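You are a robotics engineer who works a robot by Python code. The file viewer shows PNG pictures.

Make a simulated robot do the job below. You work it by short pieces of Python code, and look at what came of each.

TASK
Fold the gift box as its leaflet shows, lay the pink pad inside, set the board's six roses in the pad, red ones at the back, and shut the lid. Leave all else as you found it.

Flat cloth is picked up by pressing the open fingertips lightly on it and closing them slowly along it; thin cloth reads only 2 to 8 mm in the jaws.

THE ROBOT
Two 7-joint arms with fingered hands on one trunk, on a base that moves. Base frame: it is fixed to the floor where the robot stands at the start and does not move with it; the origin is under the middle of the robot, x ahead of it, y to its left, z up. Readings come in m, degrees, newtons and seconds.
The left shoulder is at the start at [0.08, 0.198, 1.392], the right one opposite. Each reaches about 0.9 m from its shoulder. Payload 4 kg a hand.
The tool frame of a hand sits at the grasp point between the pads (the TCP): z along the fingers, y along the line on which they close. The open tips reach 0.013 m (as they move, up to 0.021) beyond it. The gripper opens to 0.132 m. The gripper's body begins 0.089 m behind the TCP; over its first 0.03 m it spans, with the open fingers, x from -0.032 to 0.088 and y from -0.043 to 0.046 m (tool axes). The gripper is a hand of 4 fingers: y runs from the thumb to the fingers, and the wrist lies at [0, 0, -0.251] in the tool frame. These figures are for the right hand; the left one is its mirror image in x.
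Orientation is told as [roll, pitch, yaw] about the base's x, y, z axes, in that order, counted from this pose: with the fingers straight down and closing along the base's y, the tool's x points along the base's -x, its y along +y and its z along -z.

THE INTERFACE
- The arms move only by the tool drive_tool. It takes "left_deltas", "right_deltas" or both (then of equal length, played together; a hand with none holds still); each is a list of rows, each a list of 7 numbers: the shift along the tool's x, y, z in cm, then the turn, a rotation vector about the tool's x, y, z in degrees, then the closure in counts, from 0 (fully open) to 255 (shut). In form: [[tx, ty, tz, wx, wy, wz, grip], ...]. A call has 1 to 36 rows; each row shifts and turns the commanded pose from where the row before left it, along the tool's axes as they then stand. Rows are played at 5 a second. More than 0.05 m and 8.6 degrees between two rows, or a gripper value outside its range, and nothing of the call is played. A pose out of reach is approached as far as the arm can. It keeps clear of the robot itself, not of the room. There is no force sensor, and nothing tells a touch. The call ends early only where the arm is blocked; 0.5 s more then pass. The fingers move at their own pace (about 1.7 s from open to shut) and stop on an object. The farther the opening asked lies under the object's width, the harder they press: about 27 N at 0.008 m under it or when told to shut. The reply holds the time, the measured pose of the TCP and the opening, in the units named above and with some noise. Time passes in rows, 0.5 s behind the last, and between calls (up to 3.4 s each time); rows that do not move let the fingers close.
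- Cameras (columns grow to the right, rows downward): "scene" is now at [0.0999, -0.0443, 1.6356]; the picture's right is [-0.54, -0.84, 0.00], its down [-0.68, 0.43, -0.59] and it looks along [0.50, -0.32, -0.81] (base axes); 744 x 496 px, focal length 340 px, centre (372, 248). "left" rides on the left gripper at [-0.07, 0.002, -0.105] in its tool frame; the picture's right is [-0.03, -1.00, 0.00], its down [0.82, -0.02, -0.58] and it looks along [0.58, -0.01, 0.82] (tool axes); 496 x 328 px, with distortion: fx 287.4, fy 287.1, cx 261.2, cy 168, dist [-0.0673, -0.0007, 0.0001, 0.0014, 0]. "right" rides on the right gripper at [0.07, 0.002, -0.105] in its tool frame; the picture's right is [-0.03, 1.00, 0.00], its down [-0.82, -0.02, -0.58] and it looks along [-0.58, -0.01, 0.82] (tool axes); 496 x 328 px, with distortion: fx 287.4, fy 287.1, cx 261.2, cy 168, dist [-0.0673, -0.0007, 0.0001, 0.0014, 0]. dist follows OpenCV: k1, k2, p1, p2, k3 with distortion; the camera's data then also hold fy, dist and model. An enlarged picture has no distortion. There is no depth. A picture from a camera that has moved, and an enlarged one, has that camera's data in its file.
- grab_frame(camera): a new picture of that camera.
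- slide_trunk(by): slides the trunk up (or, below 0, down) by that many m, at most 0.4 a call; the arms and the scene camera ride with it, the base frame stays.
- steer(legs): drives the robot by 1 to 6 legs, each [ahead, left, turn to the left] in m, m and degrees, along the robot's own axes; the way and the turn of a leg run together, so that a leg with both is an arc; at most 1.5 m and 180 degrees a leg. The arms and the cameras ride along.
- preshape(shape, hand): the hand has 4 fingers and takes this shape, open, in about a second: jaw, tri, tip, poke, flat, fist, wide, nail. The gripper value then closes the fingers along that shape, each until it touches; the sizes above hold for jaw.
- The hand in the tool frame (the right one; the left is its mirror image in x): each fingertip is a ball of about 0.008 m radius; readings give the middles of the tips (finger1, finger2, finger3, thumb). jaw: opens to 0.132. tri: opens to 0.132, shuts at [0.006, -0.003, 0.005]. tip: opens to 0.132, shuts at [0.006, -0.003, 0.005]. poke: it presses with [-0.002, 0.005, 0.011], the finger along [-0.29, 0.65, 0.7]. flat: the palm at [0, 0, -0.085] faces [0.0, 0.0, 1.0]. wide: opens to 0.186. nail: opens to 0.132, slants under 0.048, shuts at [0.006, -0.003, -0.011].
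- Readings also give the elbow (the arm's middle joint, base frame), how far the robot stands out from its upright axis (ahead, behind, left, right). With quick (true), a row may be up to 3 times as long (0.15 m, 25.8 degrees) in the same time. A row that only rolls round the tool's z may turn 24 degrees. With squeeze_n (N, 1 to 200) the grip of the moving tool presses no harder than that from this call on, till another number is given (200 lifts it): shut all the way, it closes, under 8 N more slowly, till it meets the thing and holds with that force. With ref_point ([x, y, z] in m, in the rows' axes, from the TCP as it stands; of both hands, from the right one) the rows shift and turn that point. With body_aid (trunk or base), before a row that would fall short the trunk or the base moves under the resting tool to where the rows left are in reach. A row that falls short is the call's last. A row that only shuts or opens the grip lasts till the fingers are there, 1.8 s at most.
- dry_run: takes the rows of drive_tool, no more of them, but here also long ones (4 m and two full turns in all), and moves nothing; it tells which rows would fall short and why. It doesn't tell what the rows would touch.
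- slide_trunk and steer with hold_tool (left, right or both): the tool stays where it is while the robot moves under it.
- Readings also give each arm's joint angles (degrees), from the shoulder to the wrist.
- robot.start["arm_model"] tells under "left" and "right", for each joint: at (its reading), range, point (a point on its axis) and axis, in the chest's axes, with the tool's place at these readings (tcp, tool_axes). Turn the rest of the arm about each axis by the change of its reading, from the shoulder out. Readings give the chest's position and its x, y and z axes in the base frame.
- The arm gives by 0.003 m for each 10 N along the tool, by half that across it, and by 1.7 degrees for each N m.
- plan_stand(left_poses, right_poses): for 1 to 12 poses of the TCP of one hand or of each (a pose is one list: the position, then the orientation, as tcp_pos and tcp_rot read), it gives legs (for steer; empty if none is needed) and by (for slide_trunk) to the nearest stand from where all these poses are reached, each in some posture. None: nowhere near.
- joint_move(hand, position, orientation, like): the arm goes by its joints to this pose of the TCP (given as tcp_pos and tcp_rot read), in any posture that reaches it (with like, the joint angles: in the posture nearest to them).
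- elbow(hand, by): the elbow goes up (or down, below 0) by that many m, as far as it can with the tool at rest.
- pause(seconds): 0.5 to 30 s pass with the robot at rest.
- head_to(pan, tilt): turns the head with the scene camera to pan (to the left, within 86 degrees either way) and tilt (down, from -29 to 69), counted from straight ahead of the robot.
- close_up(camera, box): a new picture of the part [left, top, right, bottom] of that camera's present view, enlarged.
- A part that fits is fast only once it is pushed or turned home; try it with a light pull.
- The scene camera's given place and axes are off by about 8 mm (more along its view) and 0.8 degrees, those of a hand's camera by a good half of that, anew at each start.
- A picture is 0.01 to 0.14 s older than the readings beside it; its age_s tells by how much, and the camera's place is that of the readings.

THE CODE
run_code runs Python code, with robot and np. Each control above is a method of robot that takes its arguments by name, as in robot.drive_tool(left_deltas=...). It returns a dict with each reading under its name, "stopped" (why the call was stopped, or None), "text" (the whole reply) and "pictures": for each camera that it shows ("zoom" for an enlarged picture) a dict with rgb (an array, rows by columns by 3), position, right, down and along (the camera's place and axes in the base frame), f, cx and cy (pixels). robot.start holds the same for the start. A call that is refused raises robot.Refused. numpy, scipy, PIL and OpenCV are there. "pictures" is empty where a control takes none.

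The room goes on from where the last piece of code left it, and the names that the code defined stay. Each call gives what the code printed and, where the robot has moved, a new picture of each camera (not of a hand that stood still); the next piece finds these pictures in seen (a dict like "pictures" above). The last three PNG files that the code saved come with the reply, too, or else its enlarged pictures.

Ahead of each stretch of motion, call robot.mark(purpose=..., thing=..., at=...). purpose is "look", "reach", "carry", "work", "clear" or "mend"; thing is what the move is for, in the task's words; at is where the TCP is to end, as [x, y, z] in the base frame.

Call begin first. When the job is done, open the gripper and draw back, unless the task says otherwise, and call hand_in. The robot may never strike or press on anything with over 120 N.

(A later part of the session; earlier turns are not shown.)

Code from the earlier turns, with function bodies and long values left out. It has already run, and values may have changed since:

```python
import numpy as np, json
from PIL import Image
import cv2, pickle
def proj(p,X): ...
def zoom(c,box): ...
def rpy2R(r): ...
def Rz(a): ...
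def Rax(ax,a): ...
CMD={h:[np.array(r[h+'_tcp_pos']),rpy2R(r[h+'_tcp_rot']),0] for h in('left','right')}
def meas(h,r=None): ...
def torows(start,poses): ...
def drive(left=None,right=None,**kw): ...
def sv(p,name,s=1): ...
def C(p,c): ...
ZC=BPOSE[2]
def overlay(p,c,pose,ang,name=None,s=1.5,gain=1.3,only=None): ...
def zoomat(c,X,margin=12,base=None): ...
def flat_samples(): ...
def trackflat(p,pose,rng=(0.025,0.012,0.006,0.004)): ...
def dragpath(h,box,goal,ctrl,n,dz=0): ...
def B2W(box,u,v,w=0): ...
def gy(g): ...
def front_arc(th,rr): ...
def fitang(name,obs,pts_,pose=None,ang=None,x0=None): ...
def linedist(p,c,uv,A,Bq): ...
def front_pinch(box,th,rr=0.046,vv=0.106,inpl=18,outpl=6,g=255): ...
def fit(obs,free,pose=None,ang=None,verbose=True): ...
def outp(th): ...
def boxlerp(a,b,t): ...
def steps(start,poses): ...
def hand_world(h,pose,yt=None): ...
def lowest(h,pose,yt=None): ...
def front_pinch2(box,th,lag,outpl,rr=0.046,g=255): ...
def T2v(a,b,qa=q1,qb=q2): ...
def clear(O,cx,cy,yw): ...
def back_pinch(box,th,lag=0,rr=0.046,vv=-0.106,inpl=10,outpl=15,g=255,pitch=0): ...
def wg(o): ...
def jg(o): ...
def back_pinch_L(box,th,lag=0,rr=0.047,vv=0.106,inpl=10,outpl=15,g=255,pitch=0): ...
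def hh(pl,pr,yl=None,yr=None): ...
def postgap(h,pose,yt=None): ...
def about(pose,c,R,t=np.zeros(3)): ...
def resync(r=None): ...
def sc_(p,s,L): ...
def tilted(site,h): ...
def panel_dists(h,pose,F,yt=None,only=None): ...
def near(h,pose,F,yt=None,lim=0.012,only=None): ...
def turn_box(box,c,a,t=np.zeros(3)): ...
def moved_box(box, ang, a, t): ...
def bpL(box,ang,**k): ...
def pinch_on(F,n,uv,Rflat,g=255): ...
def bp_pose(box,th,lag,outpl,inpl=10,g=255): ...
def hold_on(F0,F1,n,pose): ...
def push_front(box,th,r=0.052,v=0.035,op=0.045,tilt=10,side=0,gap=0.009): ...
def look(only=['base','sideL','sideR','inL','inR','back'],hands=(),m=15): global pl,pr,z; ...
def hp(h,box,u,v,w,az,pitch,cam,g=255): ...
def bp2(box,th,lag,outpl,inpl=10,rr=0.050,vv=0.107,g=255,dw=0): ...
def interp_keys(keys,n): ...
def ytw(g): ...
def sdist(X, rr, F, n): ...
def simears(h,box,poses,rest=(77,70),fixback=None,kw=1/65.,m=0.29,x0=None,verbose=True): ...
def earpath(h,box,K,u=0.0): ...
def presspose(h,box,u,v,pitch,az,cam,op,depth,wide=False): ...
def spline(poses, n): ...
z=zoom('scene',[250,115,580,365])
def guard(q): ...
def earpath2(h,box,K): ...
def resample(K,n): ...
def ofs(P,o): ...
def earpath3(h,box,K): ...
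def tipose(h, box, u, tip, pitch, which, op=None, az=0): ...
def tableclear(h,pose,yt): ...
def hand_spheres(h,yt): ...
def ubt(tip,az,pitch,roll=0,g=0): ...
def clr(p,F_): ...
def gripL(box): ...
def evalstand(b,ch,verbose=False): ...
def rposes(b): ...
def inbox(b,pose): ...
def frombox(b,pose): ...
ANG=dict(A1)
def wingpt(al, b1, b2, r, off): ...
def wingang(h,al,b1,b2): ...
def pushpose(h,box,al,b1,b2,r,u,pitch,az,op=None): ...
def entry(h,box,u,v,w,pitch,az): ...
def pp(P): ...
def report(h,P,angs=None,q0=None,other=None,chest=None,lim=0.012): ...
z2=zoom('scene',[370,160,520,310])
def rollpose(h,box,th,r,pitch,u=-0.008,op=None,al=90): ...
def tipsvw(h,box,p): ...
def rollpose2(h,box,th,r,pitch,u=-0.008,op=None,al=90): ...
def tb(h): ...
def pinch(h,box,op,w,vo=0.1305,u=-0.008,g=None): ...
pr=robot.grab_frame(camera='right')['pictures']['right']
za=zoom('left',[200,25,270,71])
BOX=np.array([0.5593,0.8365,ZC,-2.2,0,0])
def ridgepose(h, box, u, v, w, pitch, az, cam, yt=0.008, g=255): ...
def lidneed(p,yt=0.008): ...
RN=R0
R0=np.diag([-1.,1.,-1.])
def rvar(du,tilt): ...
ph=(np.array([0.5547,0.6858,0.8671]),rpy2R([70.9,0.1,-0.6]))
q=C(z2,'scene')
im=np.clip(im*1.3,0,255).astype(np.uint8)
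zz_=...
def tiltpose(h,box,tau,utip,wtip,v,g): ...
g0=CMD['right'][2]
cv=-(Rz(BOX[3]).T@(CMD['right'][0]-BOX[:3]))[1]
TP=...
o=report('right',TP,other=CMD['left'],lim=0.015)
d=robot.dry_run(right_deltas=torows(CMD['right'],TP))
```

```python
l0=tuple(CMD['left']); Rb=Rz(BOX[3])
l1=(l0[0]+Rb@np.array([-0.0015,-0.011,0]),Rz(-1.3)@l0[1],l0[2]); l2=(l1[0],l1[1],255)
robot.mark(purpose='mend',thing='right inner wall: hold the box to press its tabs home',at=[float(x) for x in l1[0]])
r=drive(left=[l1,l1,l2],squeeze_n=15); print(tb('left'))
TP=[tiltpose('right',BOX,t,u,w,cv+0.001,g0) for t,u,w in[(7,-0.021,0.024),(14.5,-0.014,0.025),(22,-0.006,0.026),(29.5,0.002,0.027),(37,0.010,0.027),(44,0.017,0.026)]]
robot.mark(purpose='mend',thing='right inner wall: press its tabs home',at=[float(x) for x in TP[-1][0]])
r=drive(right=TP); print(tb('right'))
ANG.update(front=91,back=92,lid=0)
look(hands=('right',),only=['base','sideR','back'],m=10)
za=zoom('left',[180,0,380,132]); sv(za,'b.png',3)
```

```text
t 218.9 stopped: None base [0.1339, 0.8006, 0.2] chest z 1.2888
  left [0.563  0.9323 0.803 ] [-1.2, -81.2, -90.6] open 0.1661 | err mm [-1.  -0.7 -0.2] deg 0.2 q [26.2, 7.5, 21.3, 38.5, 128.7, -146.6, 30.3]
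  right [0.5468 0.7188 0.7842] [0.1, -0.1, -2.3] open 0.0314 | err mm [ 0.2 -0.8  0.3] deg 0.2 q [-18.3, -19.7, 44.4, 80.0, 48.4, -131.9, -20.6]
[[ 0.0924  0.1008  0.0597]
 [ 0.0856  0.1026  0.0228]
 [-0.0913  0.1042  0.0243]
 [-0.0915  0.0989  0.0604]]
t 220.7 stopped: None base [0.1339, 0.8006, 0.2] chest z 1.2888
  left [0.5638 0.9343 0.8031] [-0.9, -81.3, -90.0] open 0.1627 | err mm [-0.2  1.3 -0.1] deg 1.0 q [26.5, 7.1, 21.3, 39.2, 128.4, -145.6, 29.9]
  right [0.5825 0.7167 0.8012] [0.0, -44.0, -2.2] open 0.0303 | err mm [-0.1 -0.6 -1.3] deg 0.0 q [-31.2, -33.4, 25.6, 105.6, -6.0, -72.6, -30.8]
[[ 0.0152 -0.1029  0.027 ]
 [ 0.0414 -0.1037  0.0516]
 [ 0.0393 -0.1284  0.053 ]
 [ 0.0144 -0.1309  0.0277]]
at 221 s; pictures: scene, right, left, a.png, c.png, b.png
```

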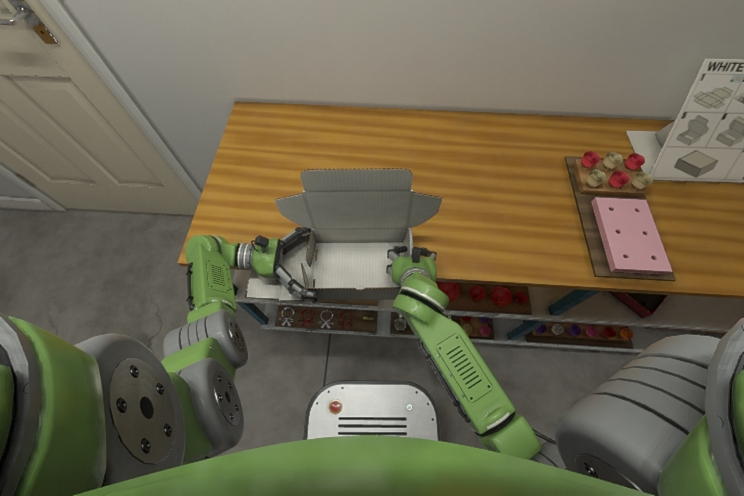

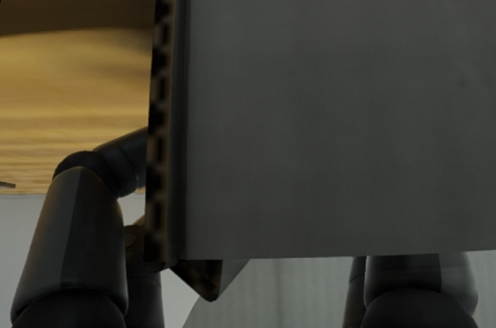

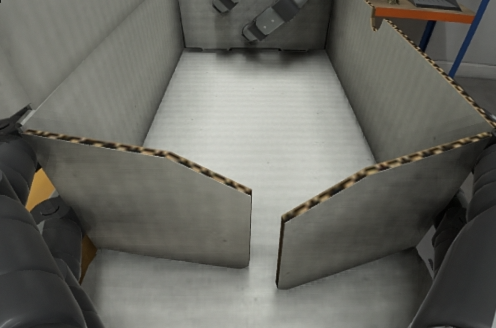

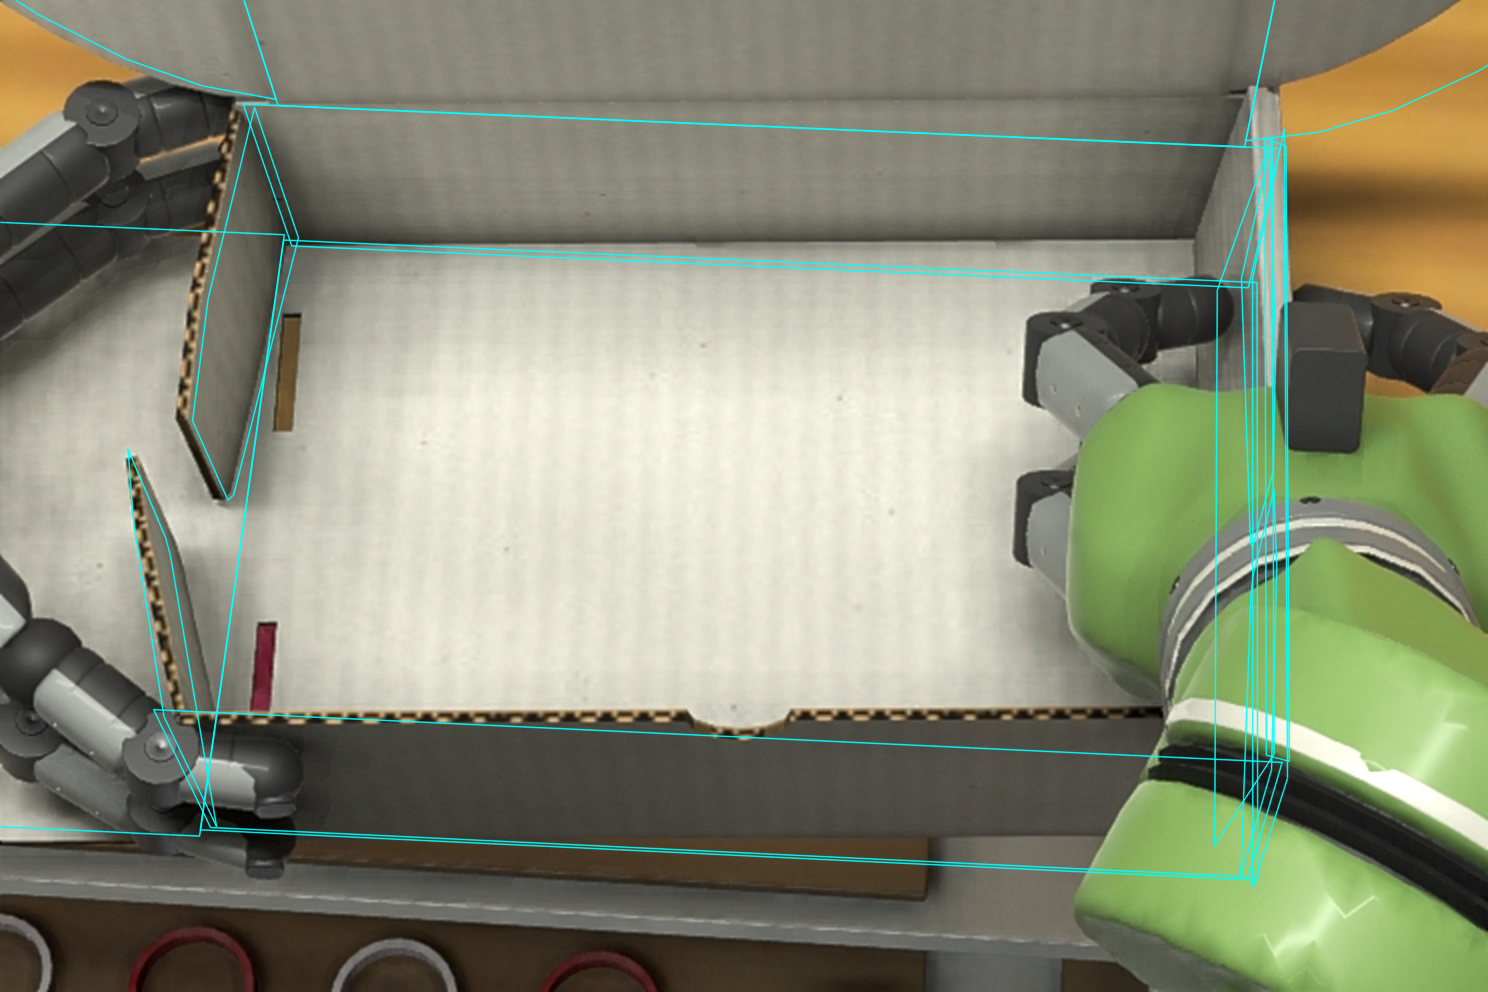

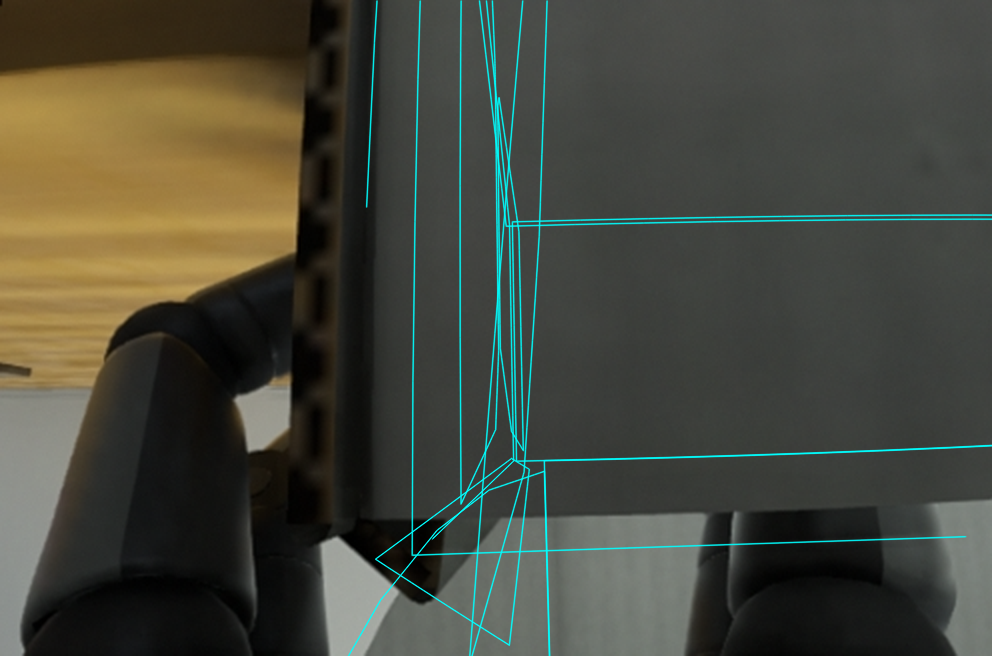

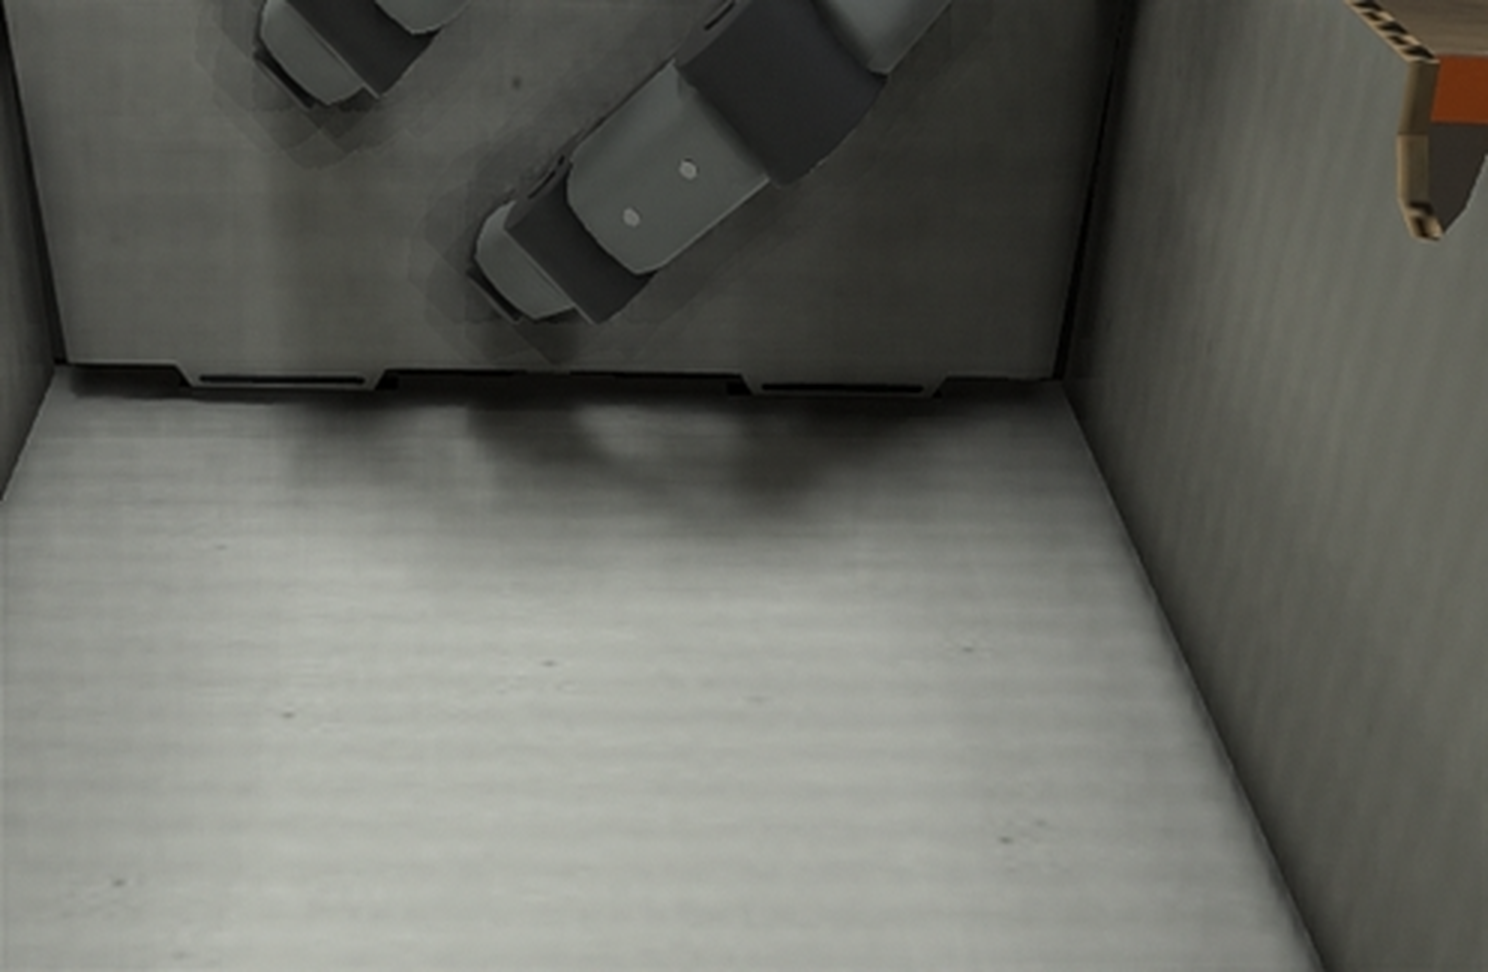

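```python
obs=sc_(z,2,[((297,243),'base',(0.075,0.116)),((1150,239),'base',(0.075,-0.1),(0.075,0.1)),((1150,713),'front',(-0.149,-0.1),(-0.149,0.1)),((180,718),'front',(-0.149,0.117)),
 ((1240,97),'back',(0.15,-0.1),(0.15,0.1)),((238,103),'back',(0.15,0.117)),((292,314),'base',(0.056,0.114)),((283,431),'base',(0.025,0.114)),((267,623),'base',(-0.025,0.114)),((1279,92),'sideR',(0.0775,-0.194))])
obs+=[(pr,'right',(312/2,523/2),'sideR',(-0.0775,-0.194)),(pr,'right',(328/2,20/2),'sideR',(-0.0775,-0.12),(-0.0775,-0.194)),(pr,'right',(700/2,511/2),'front',(-0.149,-0.1),(-0.149,0.1)),(pr,'right',(424/2,588/2),'inR',(-0.0735,-0.2))]
P,A=fit(obs,['x','y','yaw','pitch','front','back','sideR','topR'])
BOX=np.array([P[0],P[1],ZC,P[3],0,0]); ANG.update({k:A[k] for k in('front','back','sideR','topR')}); ANG['inR']=175-ANG['topR']
print(tb('left')); print(tb('right'))
p,R=meas('right'); print('palm edge',Rz(BOX[3]).T@(p+R@np.array([0.031,0,-0.091])-BOX[:3]),'cam',Rz(BOX[3]).T@(p+R@np.array([0.07,0.002,-0.105])-BOX[:3]))
zr=zoom('right',[120,205,300,325]); sv(zr,'b.png',2); overlay(pr,'right',P,A,'c.png',2,gain=1.5)
```

```text
{'x': np.float64(565.0), 'y': np.float64(834.8), 'yaw': np.float64(0.6), 'pitch': np.float64(-0.7), 'front': np.float64(91.9), 'back': np.float64(91.6), 'sideR': np.float64(90.1), 'topR': np.float64(54.7)} res mm [-1.5 -0.3  1.3  0.6  0.9 -0.   0.7  0.4 -0.6  0.3 -0.   0.4 -0.3  0.2  0.4 -0.2 -1.4  0.4 -0.2  0.3  0.7  0.2  0.3]
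[[ 0.0857  0.0973  0.0592]
 [ 0.0823  0.1005  0.0233]
 [-0.0858  0.1068  0.024 ]
 [-0.0846  0.1     0.0592]]
[[ 0.0044 -0.1018  0.027 ]
 [ 0.0305 -0.1039  0.0516]
 [ 0.0273 -0.1285  0.053 ]
 [ 0.0023 -0.1298  0.0277]]
palm edge [-0.0692 -0.1141  0.0832] cam [-0.1068 -0.1103  0.0662]
at 221 s; pictures: b.png, c.png
```

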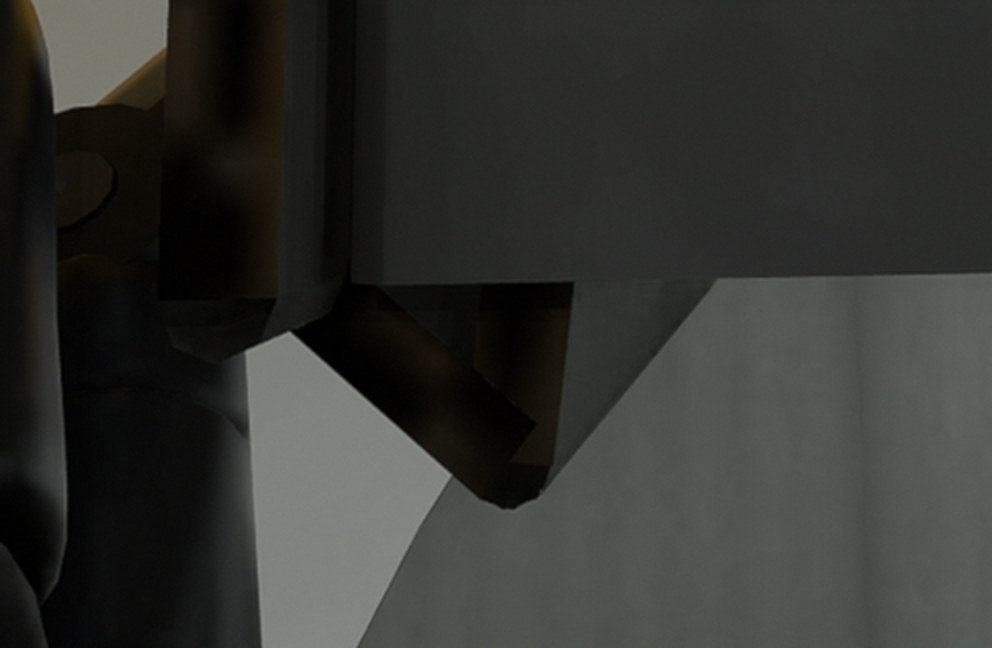

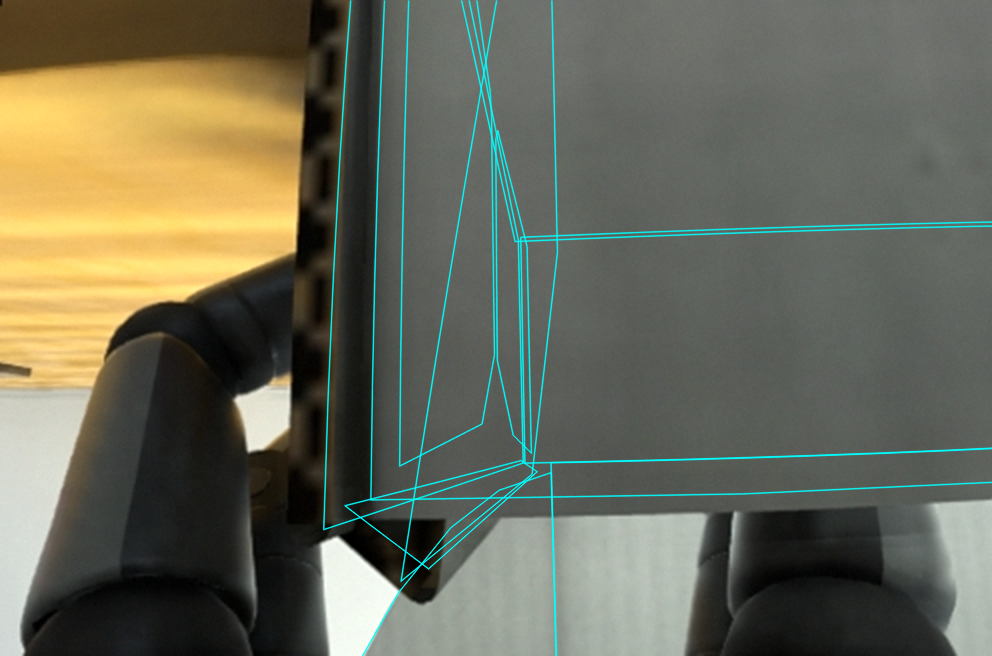

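```python
c0=tuple(CMD['right']); Rb=Rz(BOX[3])
PH=[(c0[0]+Rb@np.array([du,0,-dw]),c0[1],c0[2]) for du,dw in[(0.005,0.003),(0.007,0.007),(0.007,0.010),(0.007,0.013)]]
r=drive(right=PH); print(tb('right')); print(tb('left'))
pr=robot.grab_frame(camera='right')['pictures']['right']; Image.fromarray(np.clip(pr['rgb']*2.0,0,255).astype(np.uint8)).resize((992,656),Image.LANCZOS).save('a.png')
za=zoom('left',[180,0,340,106]); sv(za,'b.png',3)
```

```text
t 222.0 stopped: None base [0.1339, 0.8006, 0.2] chest z 1.2894
  left [0.5639 0.9346 0.8031] [-0.9, -81.2, -89.7] open 0.1619 | err mm [-0.1  1.6 -0.1] deg 1.3 q [26.5, 6.8, 21.5, 39.5, 128.2, -145.3, 29.9]
  right [0.5901 0.7156 0.7919] [0.3, -44.4, -2.5] open 0.0316 | err mm [ 0.5 -1.7  2.4] deg 0.5 q [-30.0, -31.9, 24.6, 103.4, -6.8, -69.6, -32.0]
[[ 0.0121 -0.103   0.0177]
 [ 0.0382 -0.1043  0.042 ]
 [ 0.0347 -0.1297  0.0437]
 [ 0.0095 -0.1294  0.019 ]]
[[ 0.0858  0.0981  0.0592]
 [ 0.0826  0.1014  0.0234]
 [-0.0857  0.1067  0.024 ]
 [-0.0842  0.102   0.0594]]
at 222 s; pictures: scene, right, a.png, b.png
```

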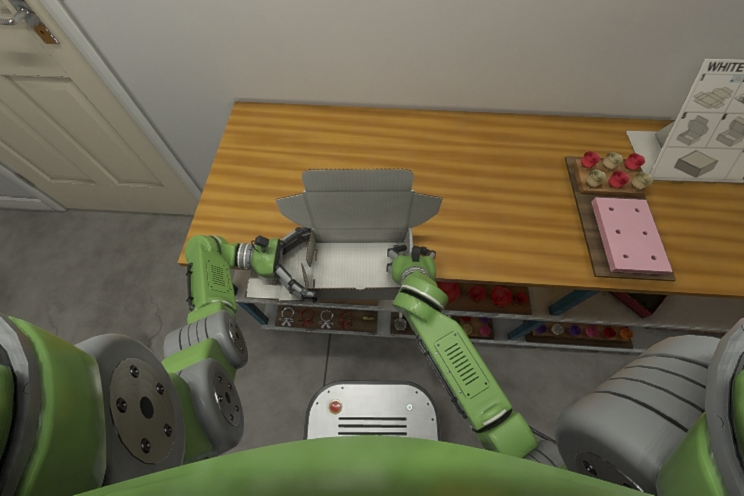

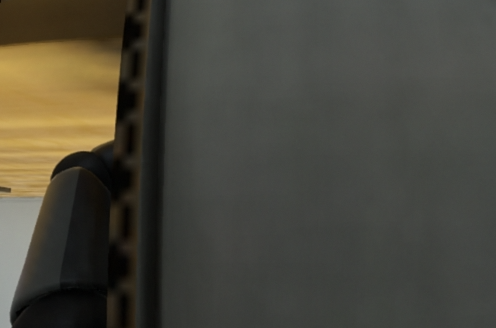

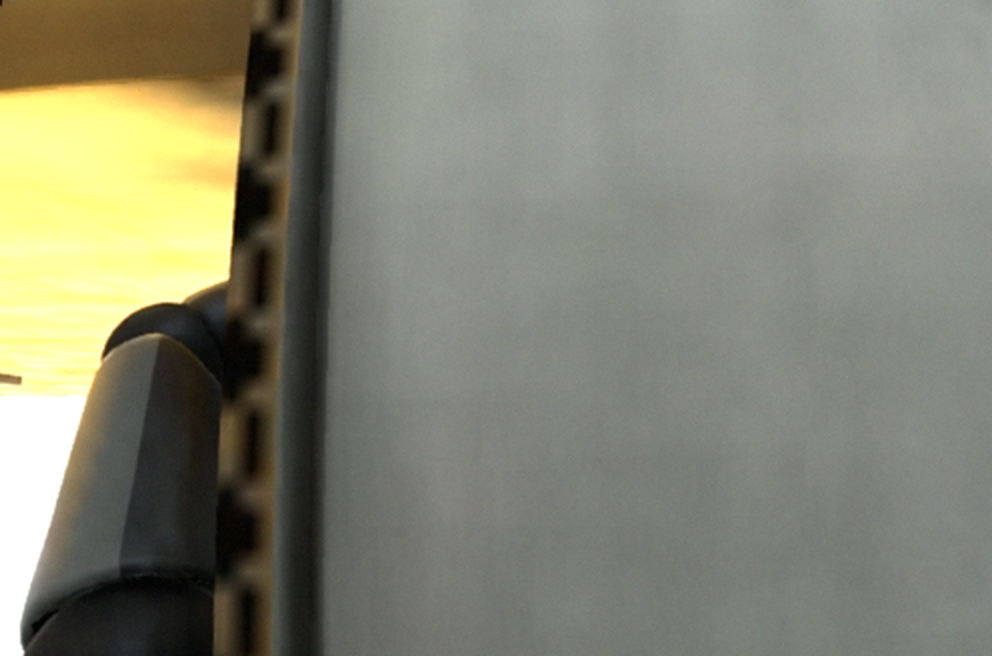

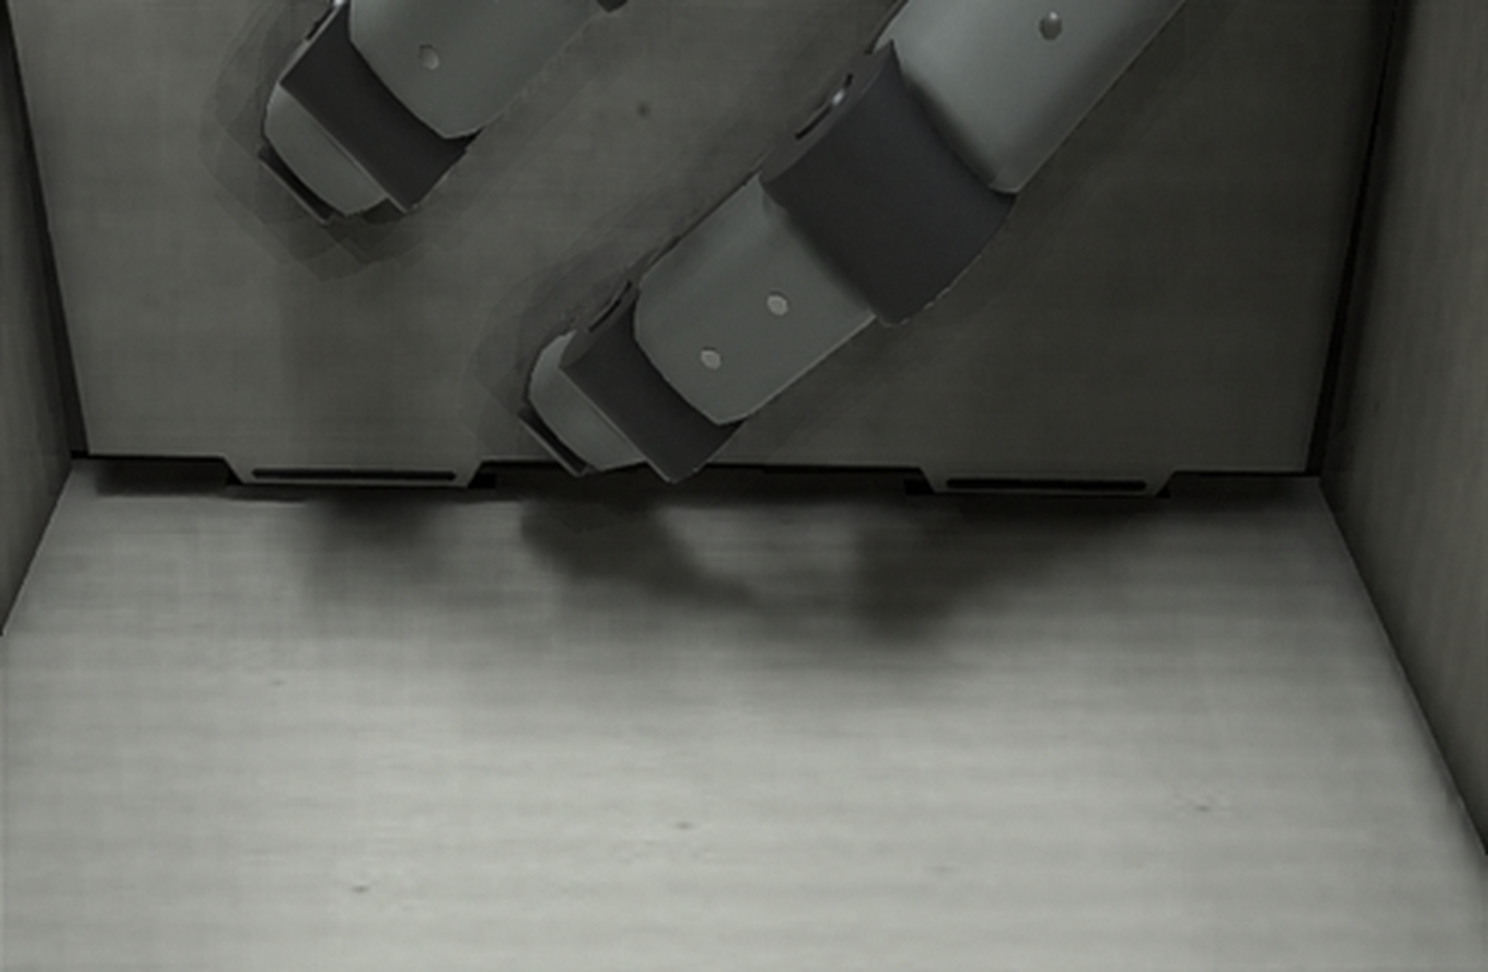

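```python
za=zoom('left',[183,28,253,74]); Image.fromarray(np.clip(za['rgb']*1.8,0,255).astype(np.uint8)).resize((1488,972),Image.LANCZOS).save('a.png')
zb=zoom('left',[262,28,332,74]); Image.fromarray(np.clip(zb['rgb']*1.8,0,255).astype(np.uint8)).resize((1488,972),Image.LANCZOS).save('b.png')
zs=zoom('scene',[385,225,440,280]); sv(zs,'c.png',1.5)
```

```text
at 222 s; pictures: a.png, b.png, c.png
```

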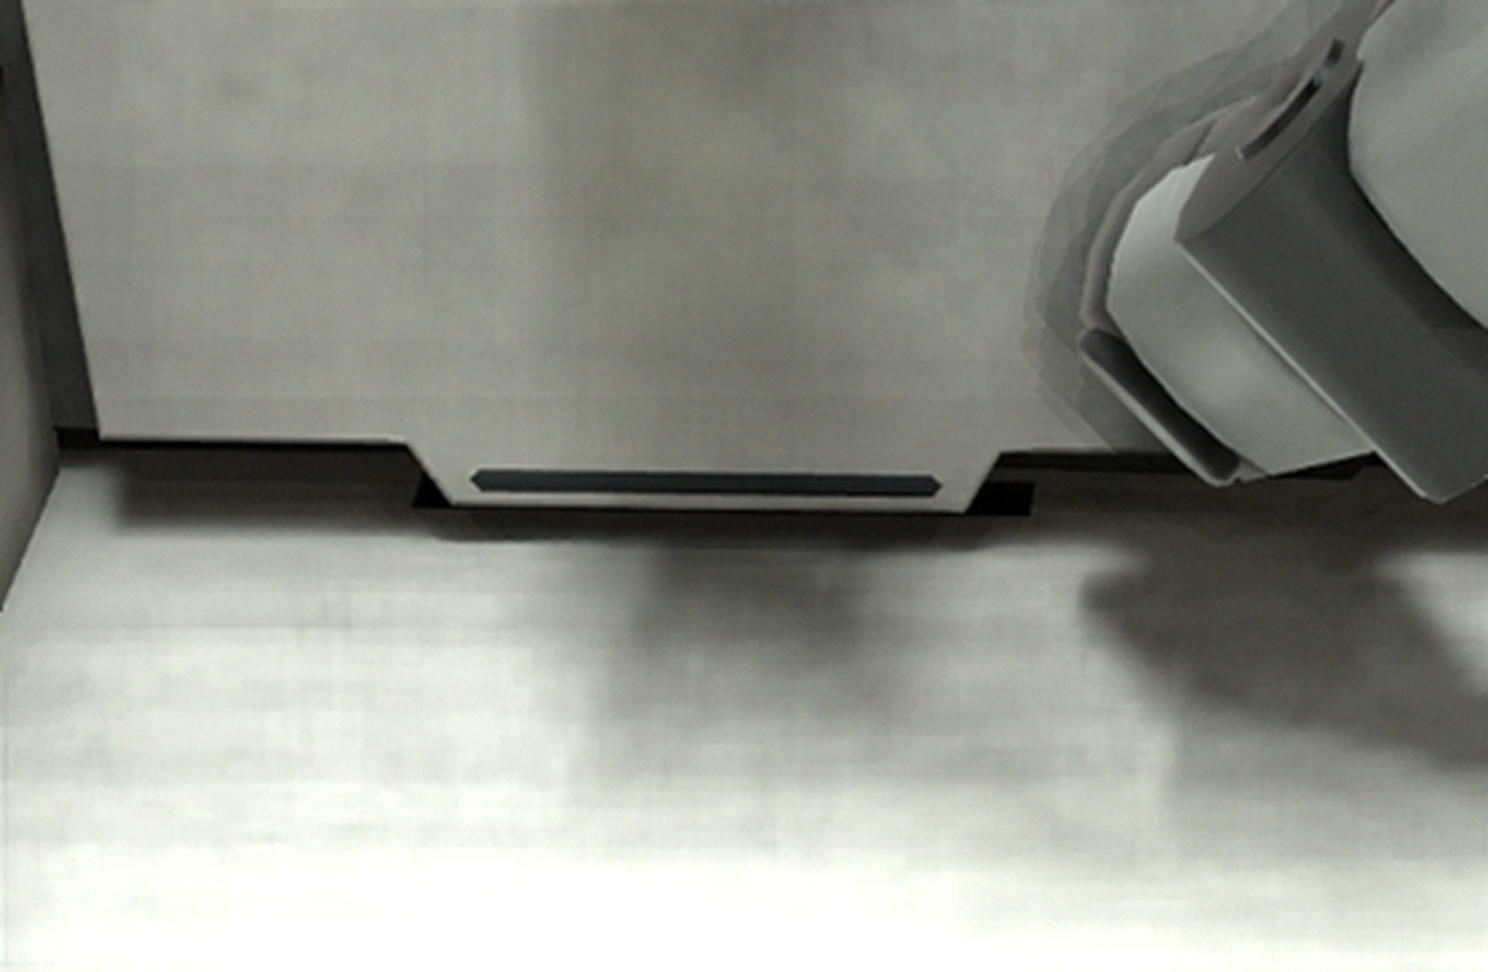

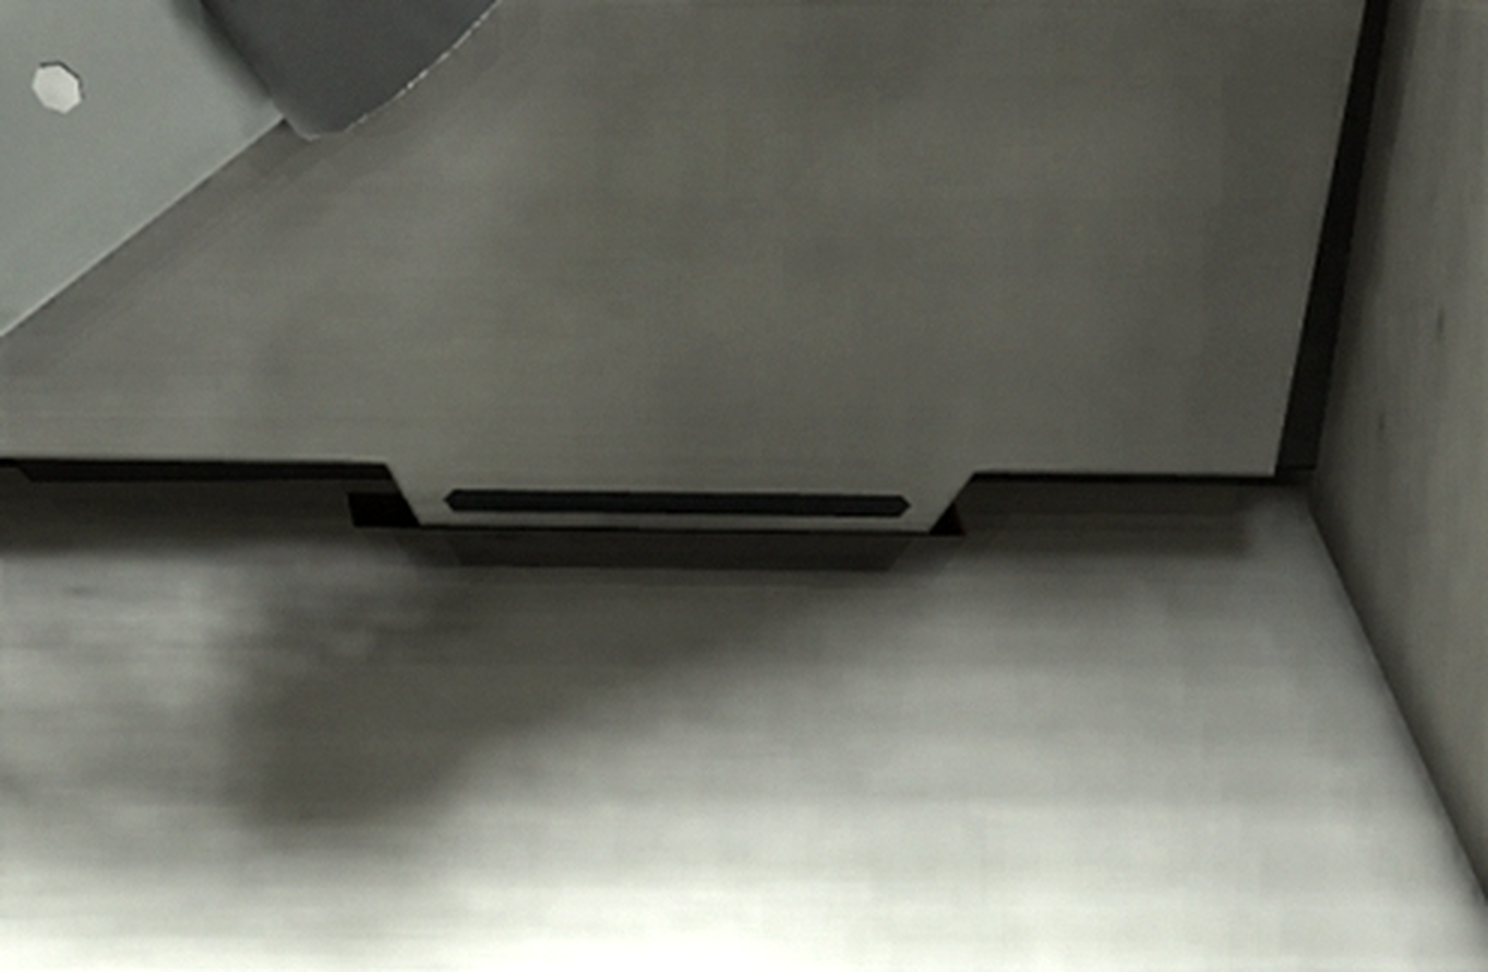

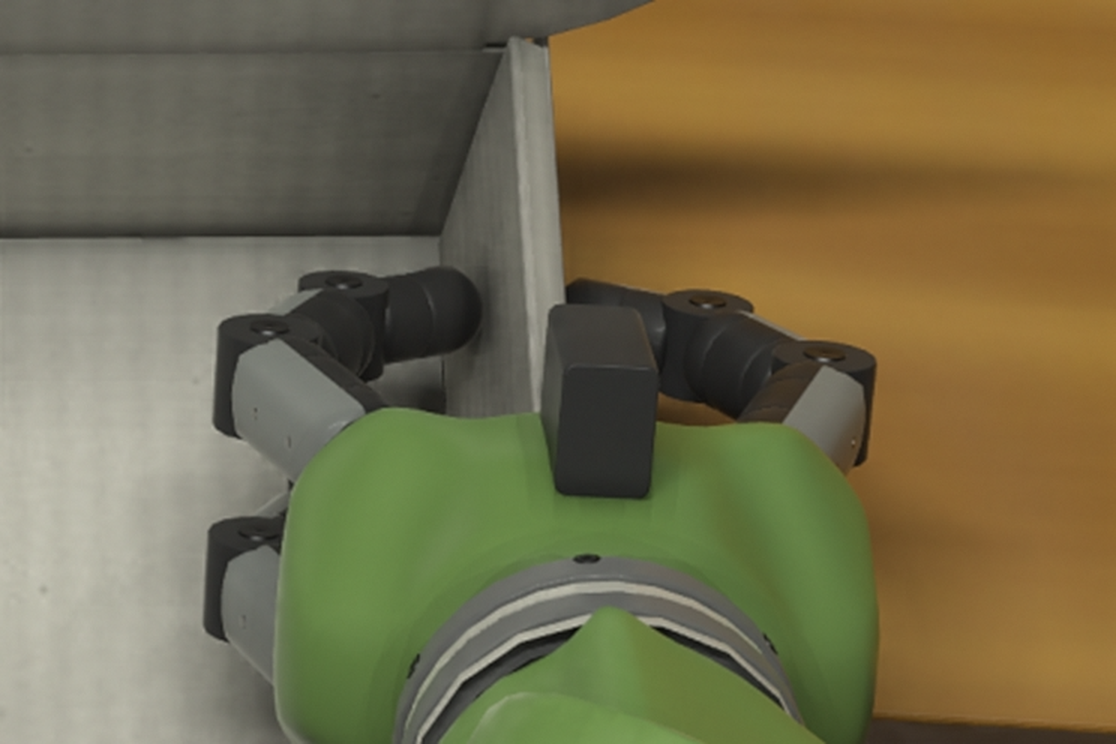

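```python
c0=tuple(CMD['right']); l0=tuple(CMD['left'])
PH=[(c0[0]+Rb@np.array([0,0.001,-dw]),c0[1],c0[2]) for dw in[0.001,0.003,0.005,0.007]]
r=drive(left=[l0],right=PH,squeeze_n=200); print(tb('right')); print(tb('left'))
def br(p,name,g=1.8,s=3): Image.fromarray(np.clip(p['rgb']*g,0,255).astype(np.uint8)).resize((int(p['rgb'].shape[1]*s),int(p['rgb'].shape[0]*s)),Image.LANCZOS).save(name)
za=zoom('left',[180,0,340,106]); br(za,'a.png',1.5); zb=zoom('left',[183,28,253,74]); br(zb,'b.png')
```

```text
t 223.3 stopped: None base [0.1339, 0.8005, 0.2] chest z 1.2904
  left [0.5636 0.9344 0.8032] [1.0, -81.3, -91.6] open 0.1616 | err mm [-0.4  1.4  0. ] deg 1.3 q [26.6, 7.0, 21.2, 39.4, 128.2, -145.3, 29.5]
  right [0.5902 0.719  0.7875] [0.3, -43.7, -2.5] open 0.0311 | err mm [0.6 0.7 5. ] deg 0.4 q [-30.1, -31.5, 24.6, 102.7, -6.3, -70.1, -31.8]
[[ 0.0122 -0.0994  0.0129]
 [ 0.0385 -0.1009  0.0375]
 [ 0.0361 -0.1274  0.0391]
 [ 0.0097 -0.1286  0.0143]]
[[ 0.0815  0.0964  0.06  ]
 [ 0.0797  0.1016  0.0242]
 [-0.0853  0.1075  0.0234]
 [-0.0845  0.1019  0.0591]]
at 223 s; pictures: scene, right, a.png, b.png
```

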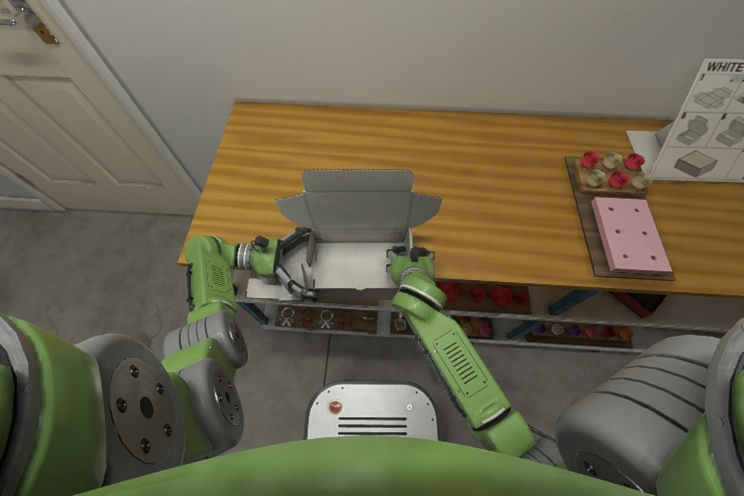

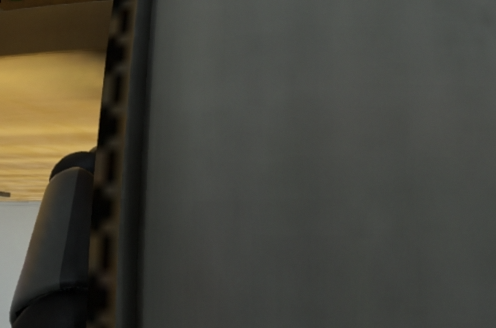

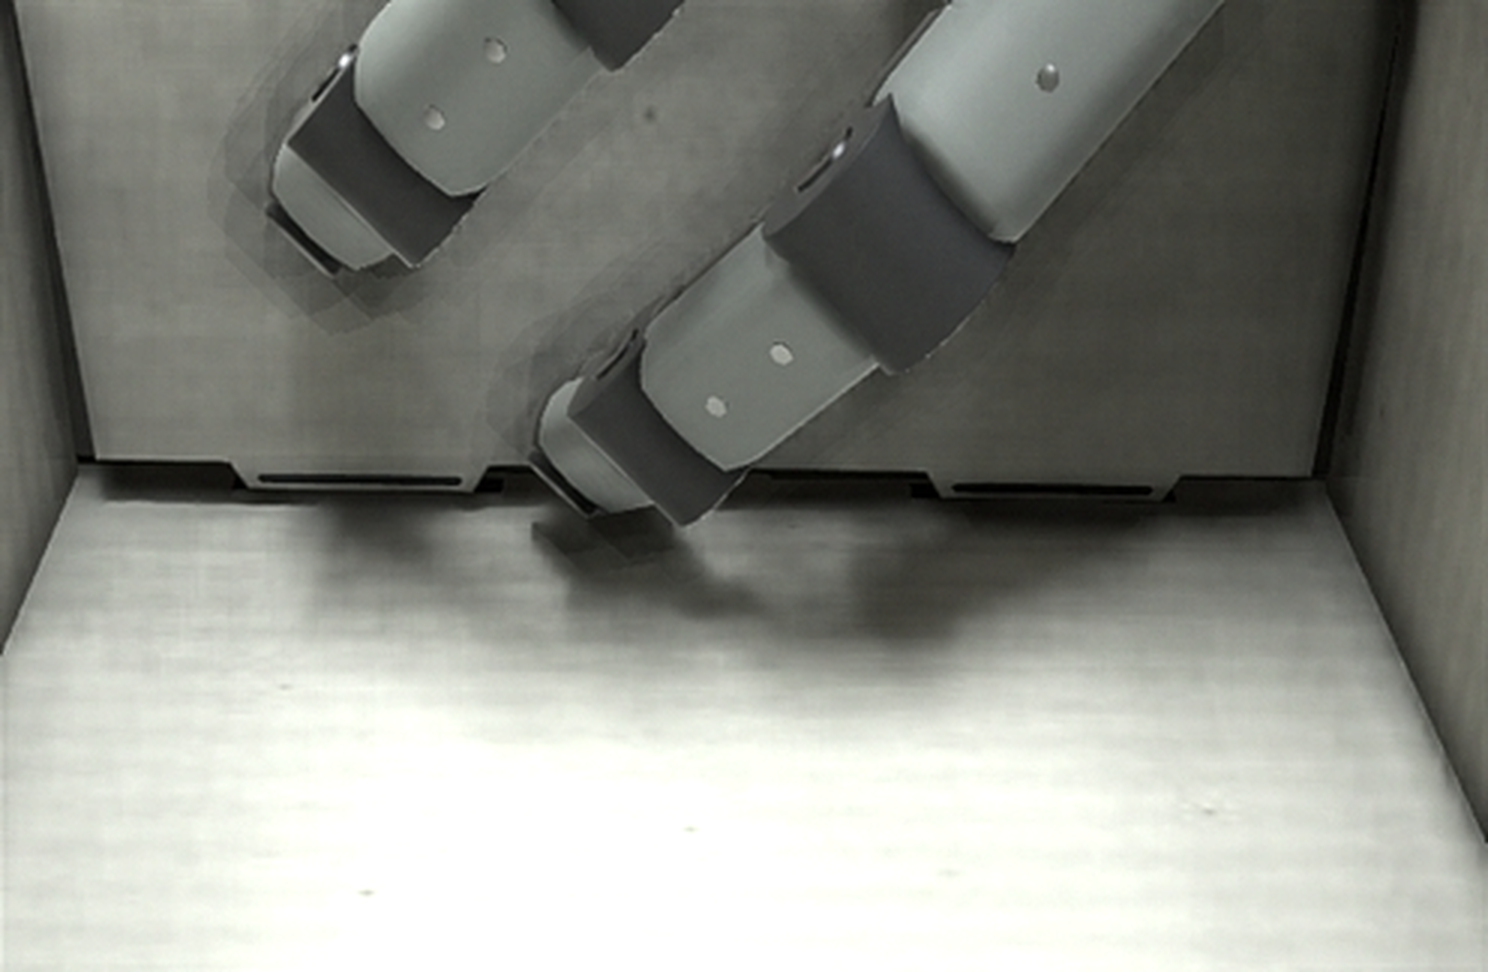

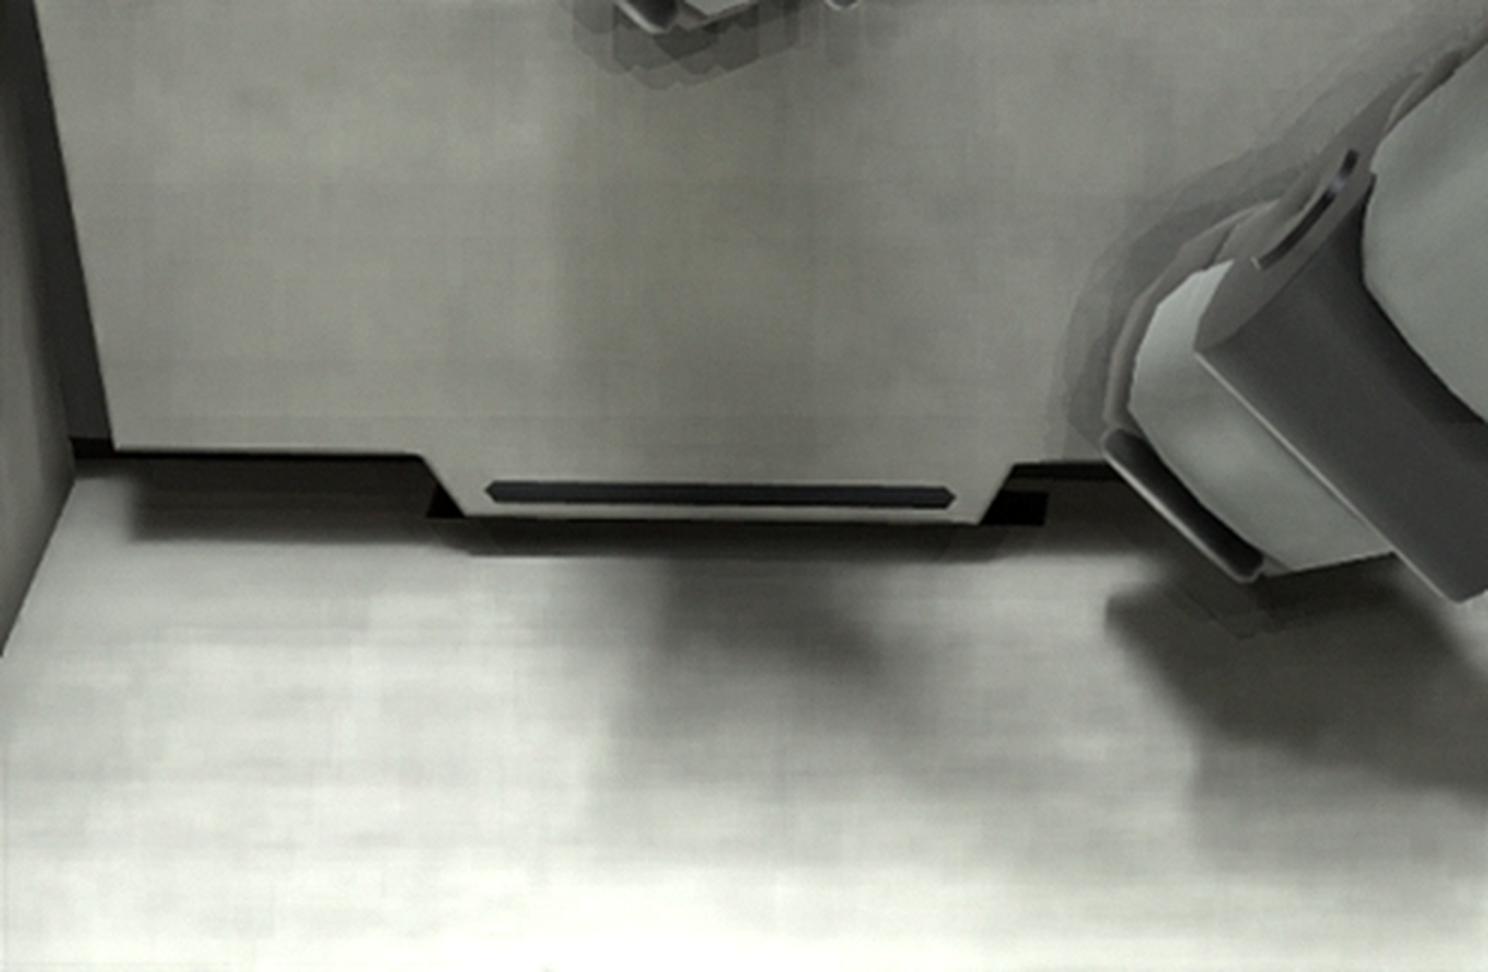

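```python
c0=tuple(CMD['right'])
r=drive(right=[(c0[0]+Rb@np.array([0,-0.002,0]),c0[1],255)]+[(c0[0]+Rb@np.array([0,-0.002,0]),c0[1],255)]*3,squeeze_n=10); print(tb('right')); print(tb('left'))
za=zoom('left',[180,0,340,106]); br(za,'a.png',1.5); zb=zoom('left',[183,28,253,74]); br(zb,'b.png')
```

```text
t 224.6 stopped: None base [0.1339, 0.8006, 0.2] chest z 1.2889
  left [0.5628 0.932  0.8037] [2.0, -81.2, -92.8] open 0.1618 | err mm [-1.2 -1.   0.5] deg 1.2 q [26.3, 6.9, 21.3, 39.5, 128.3, -145.3, 29.4]
  right [0.5898 0.7186 0.7868] [0.3, -43.5, -2.6] open 0.0237 | err mm [0.2 2.3 4.3] deg 0.6 q [-30.1, -31.4, 24.6, 102.5, -6.3, -70.1, -31.7]
[[ 0.0127 -0.1043  0.0112]
 [ 0.0393 -0.1068  0.0353]
 [ 0.0377 -0.129   0.036 ]
 [ 0.0112 -0.1309  0.0112]]
[[ 0.0806  0.0937  0.0607]
 [ 0.0789  0.0989  0.0249]
 [-0.0861  0.1055  0.0237]
 [-0.0854  0.0998  0.0593]]
at 225 s; pictures: scene, right, a.png, b.png
```

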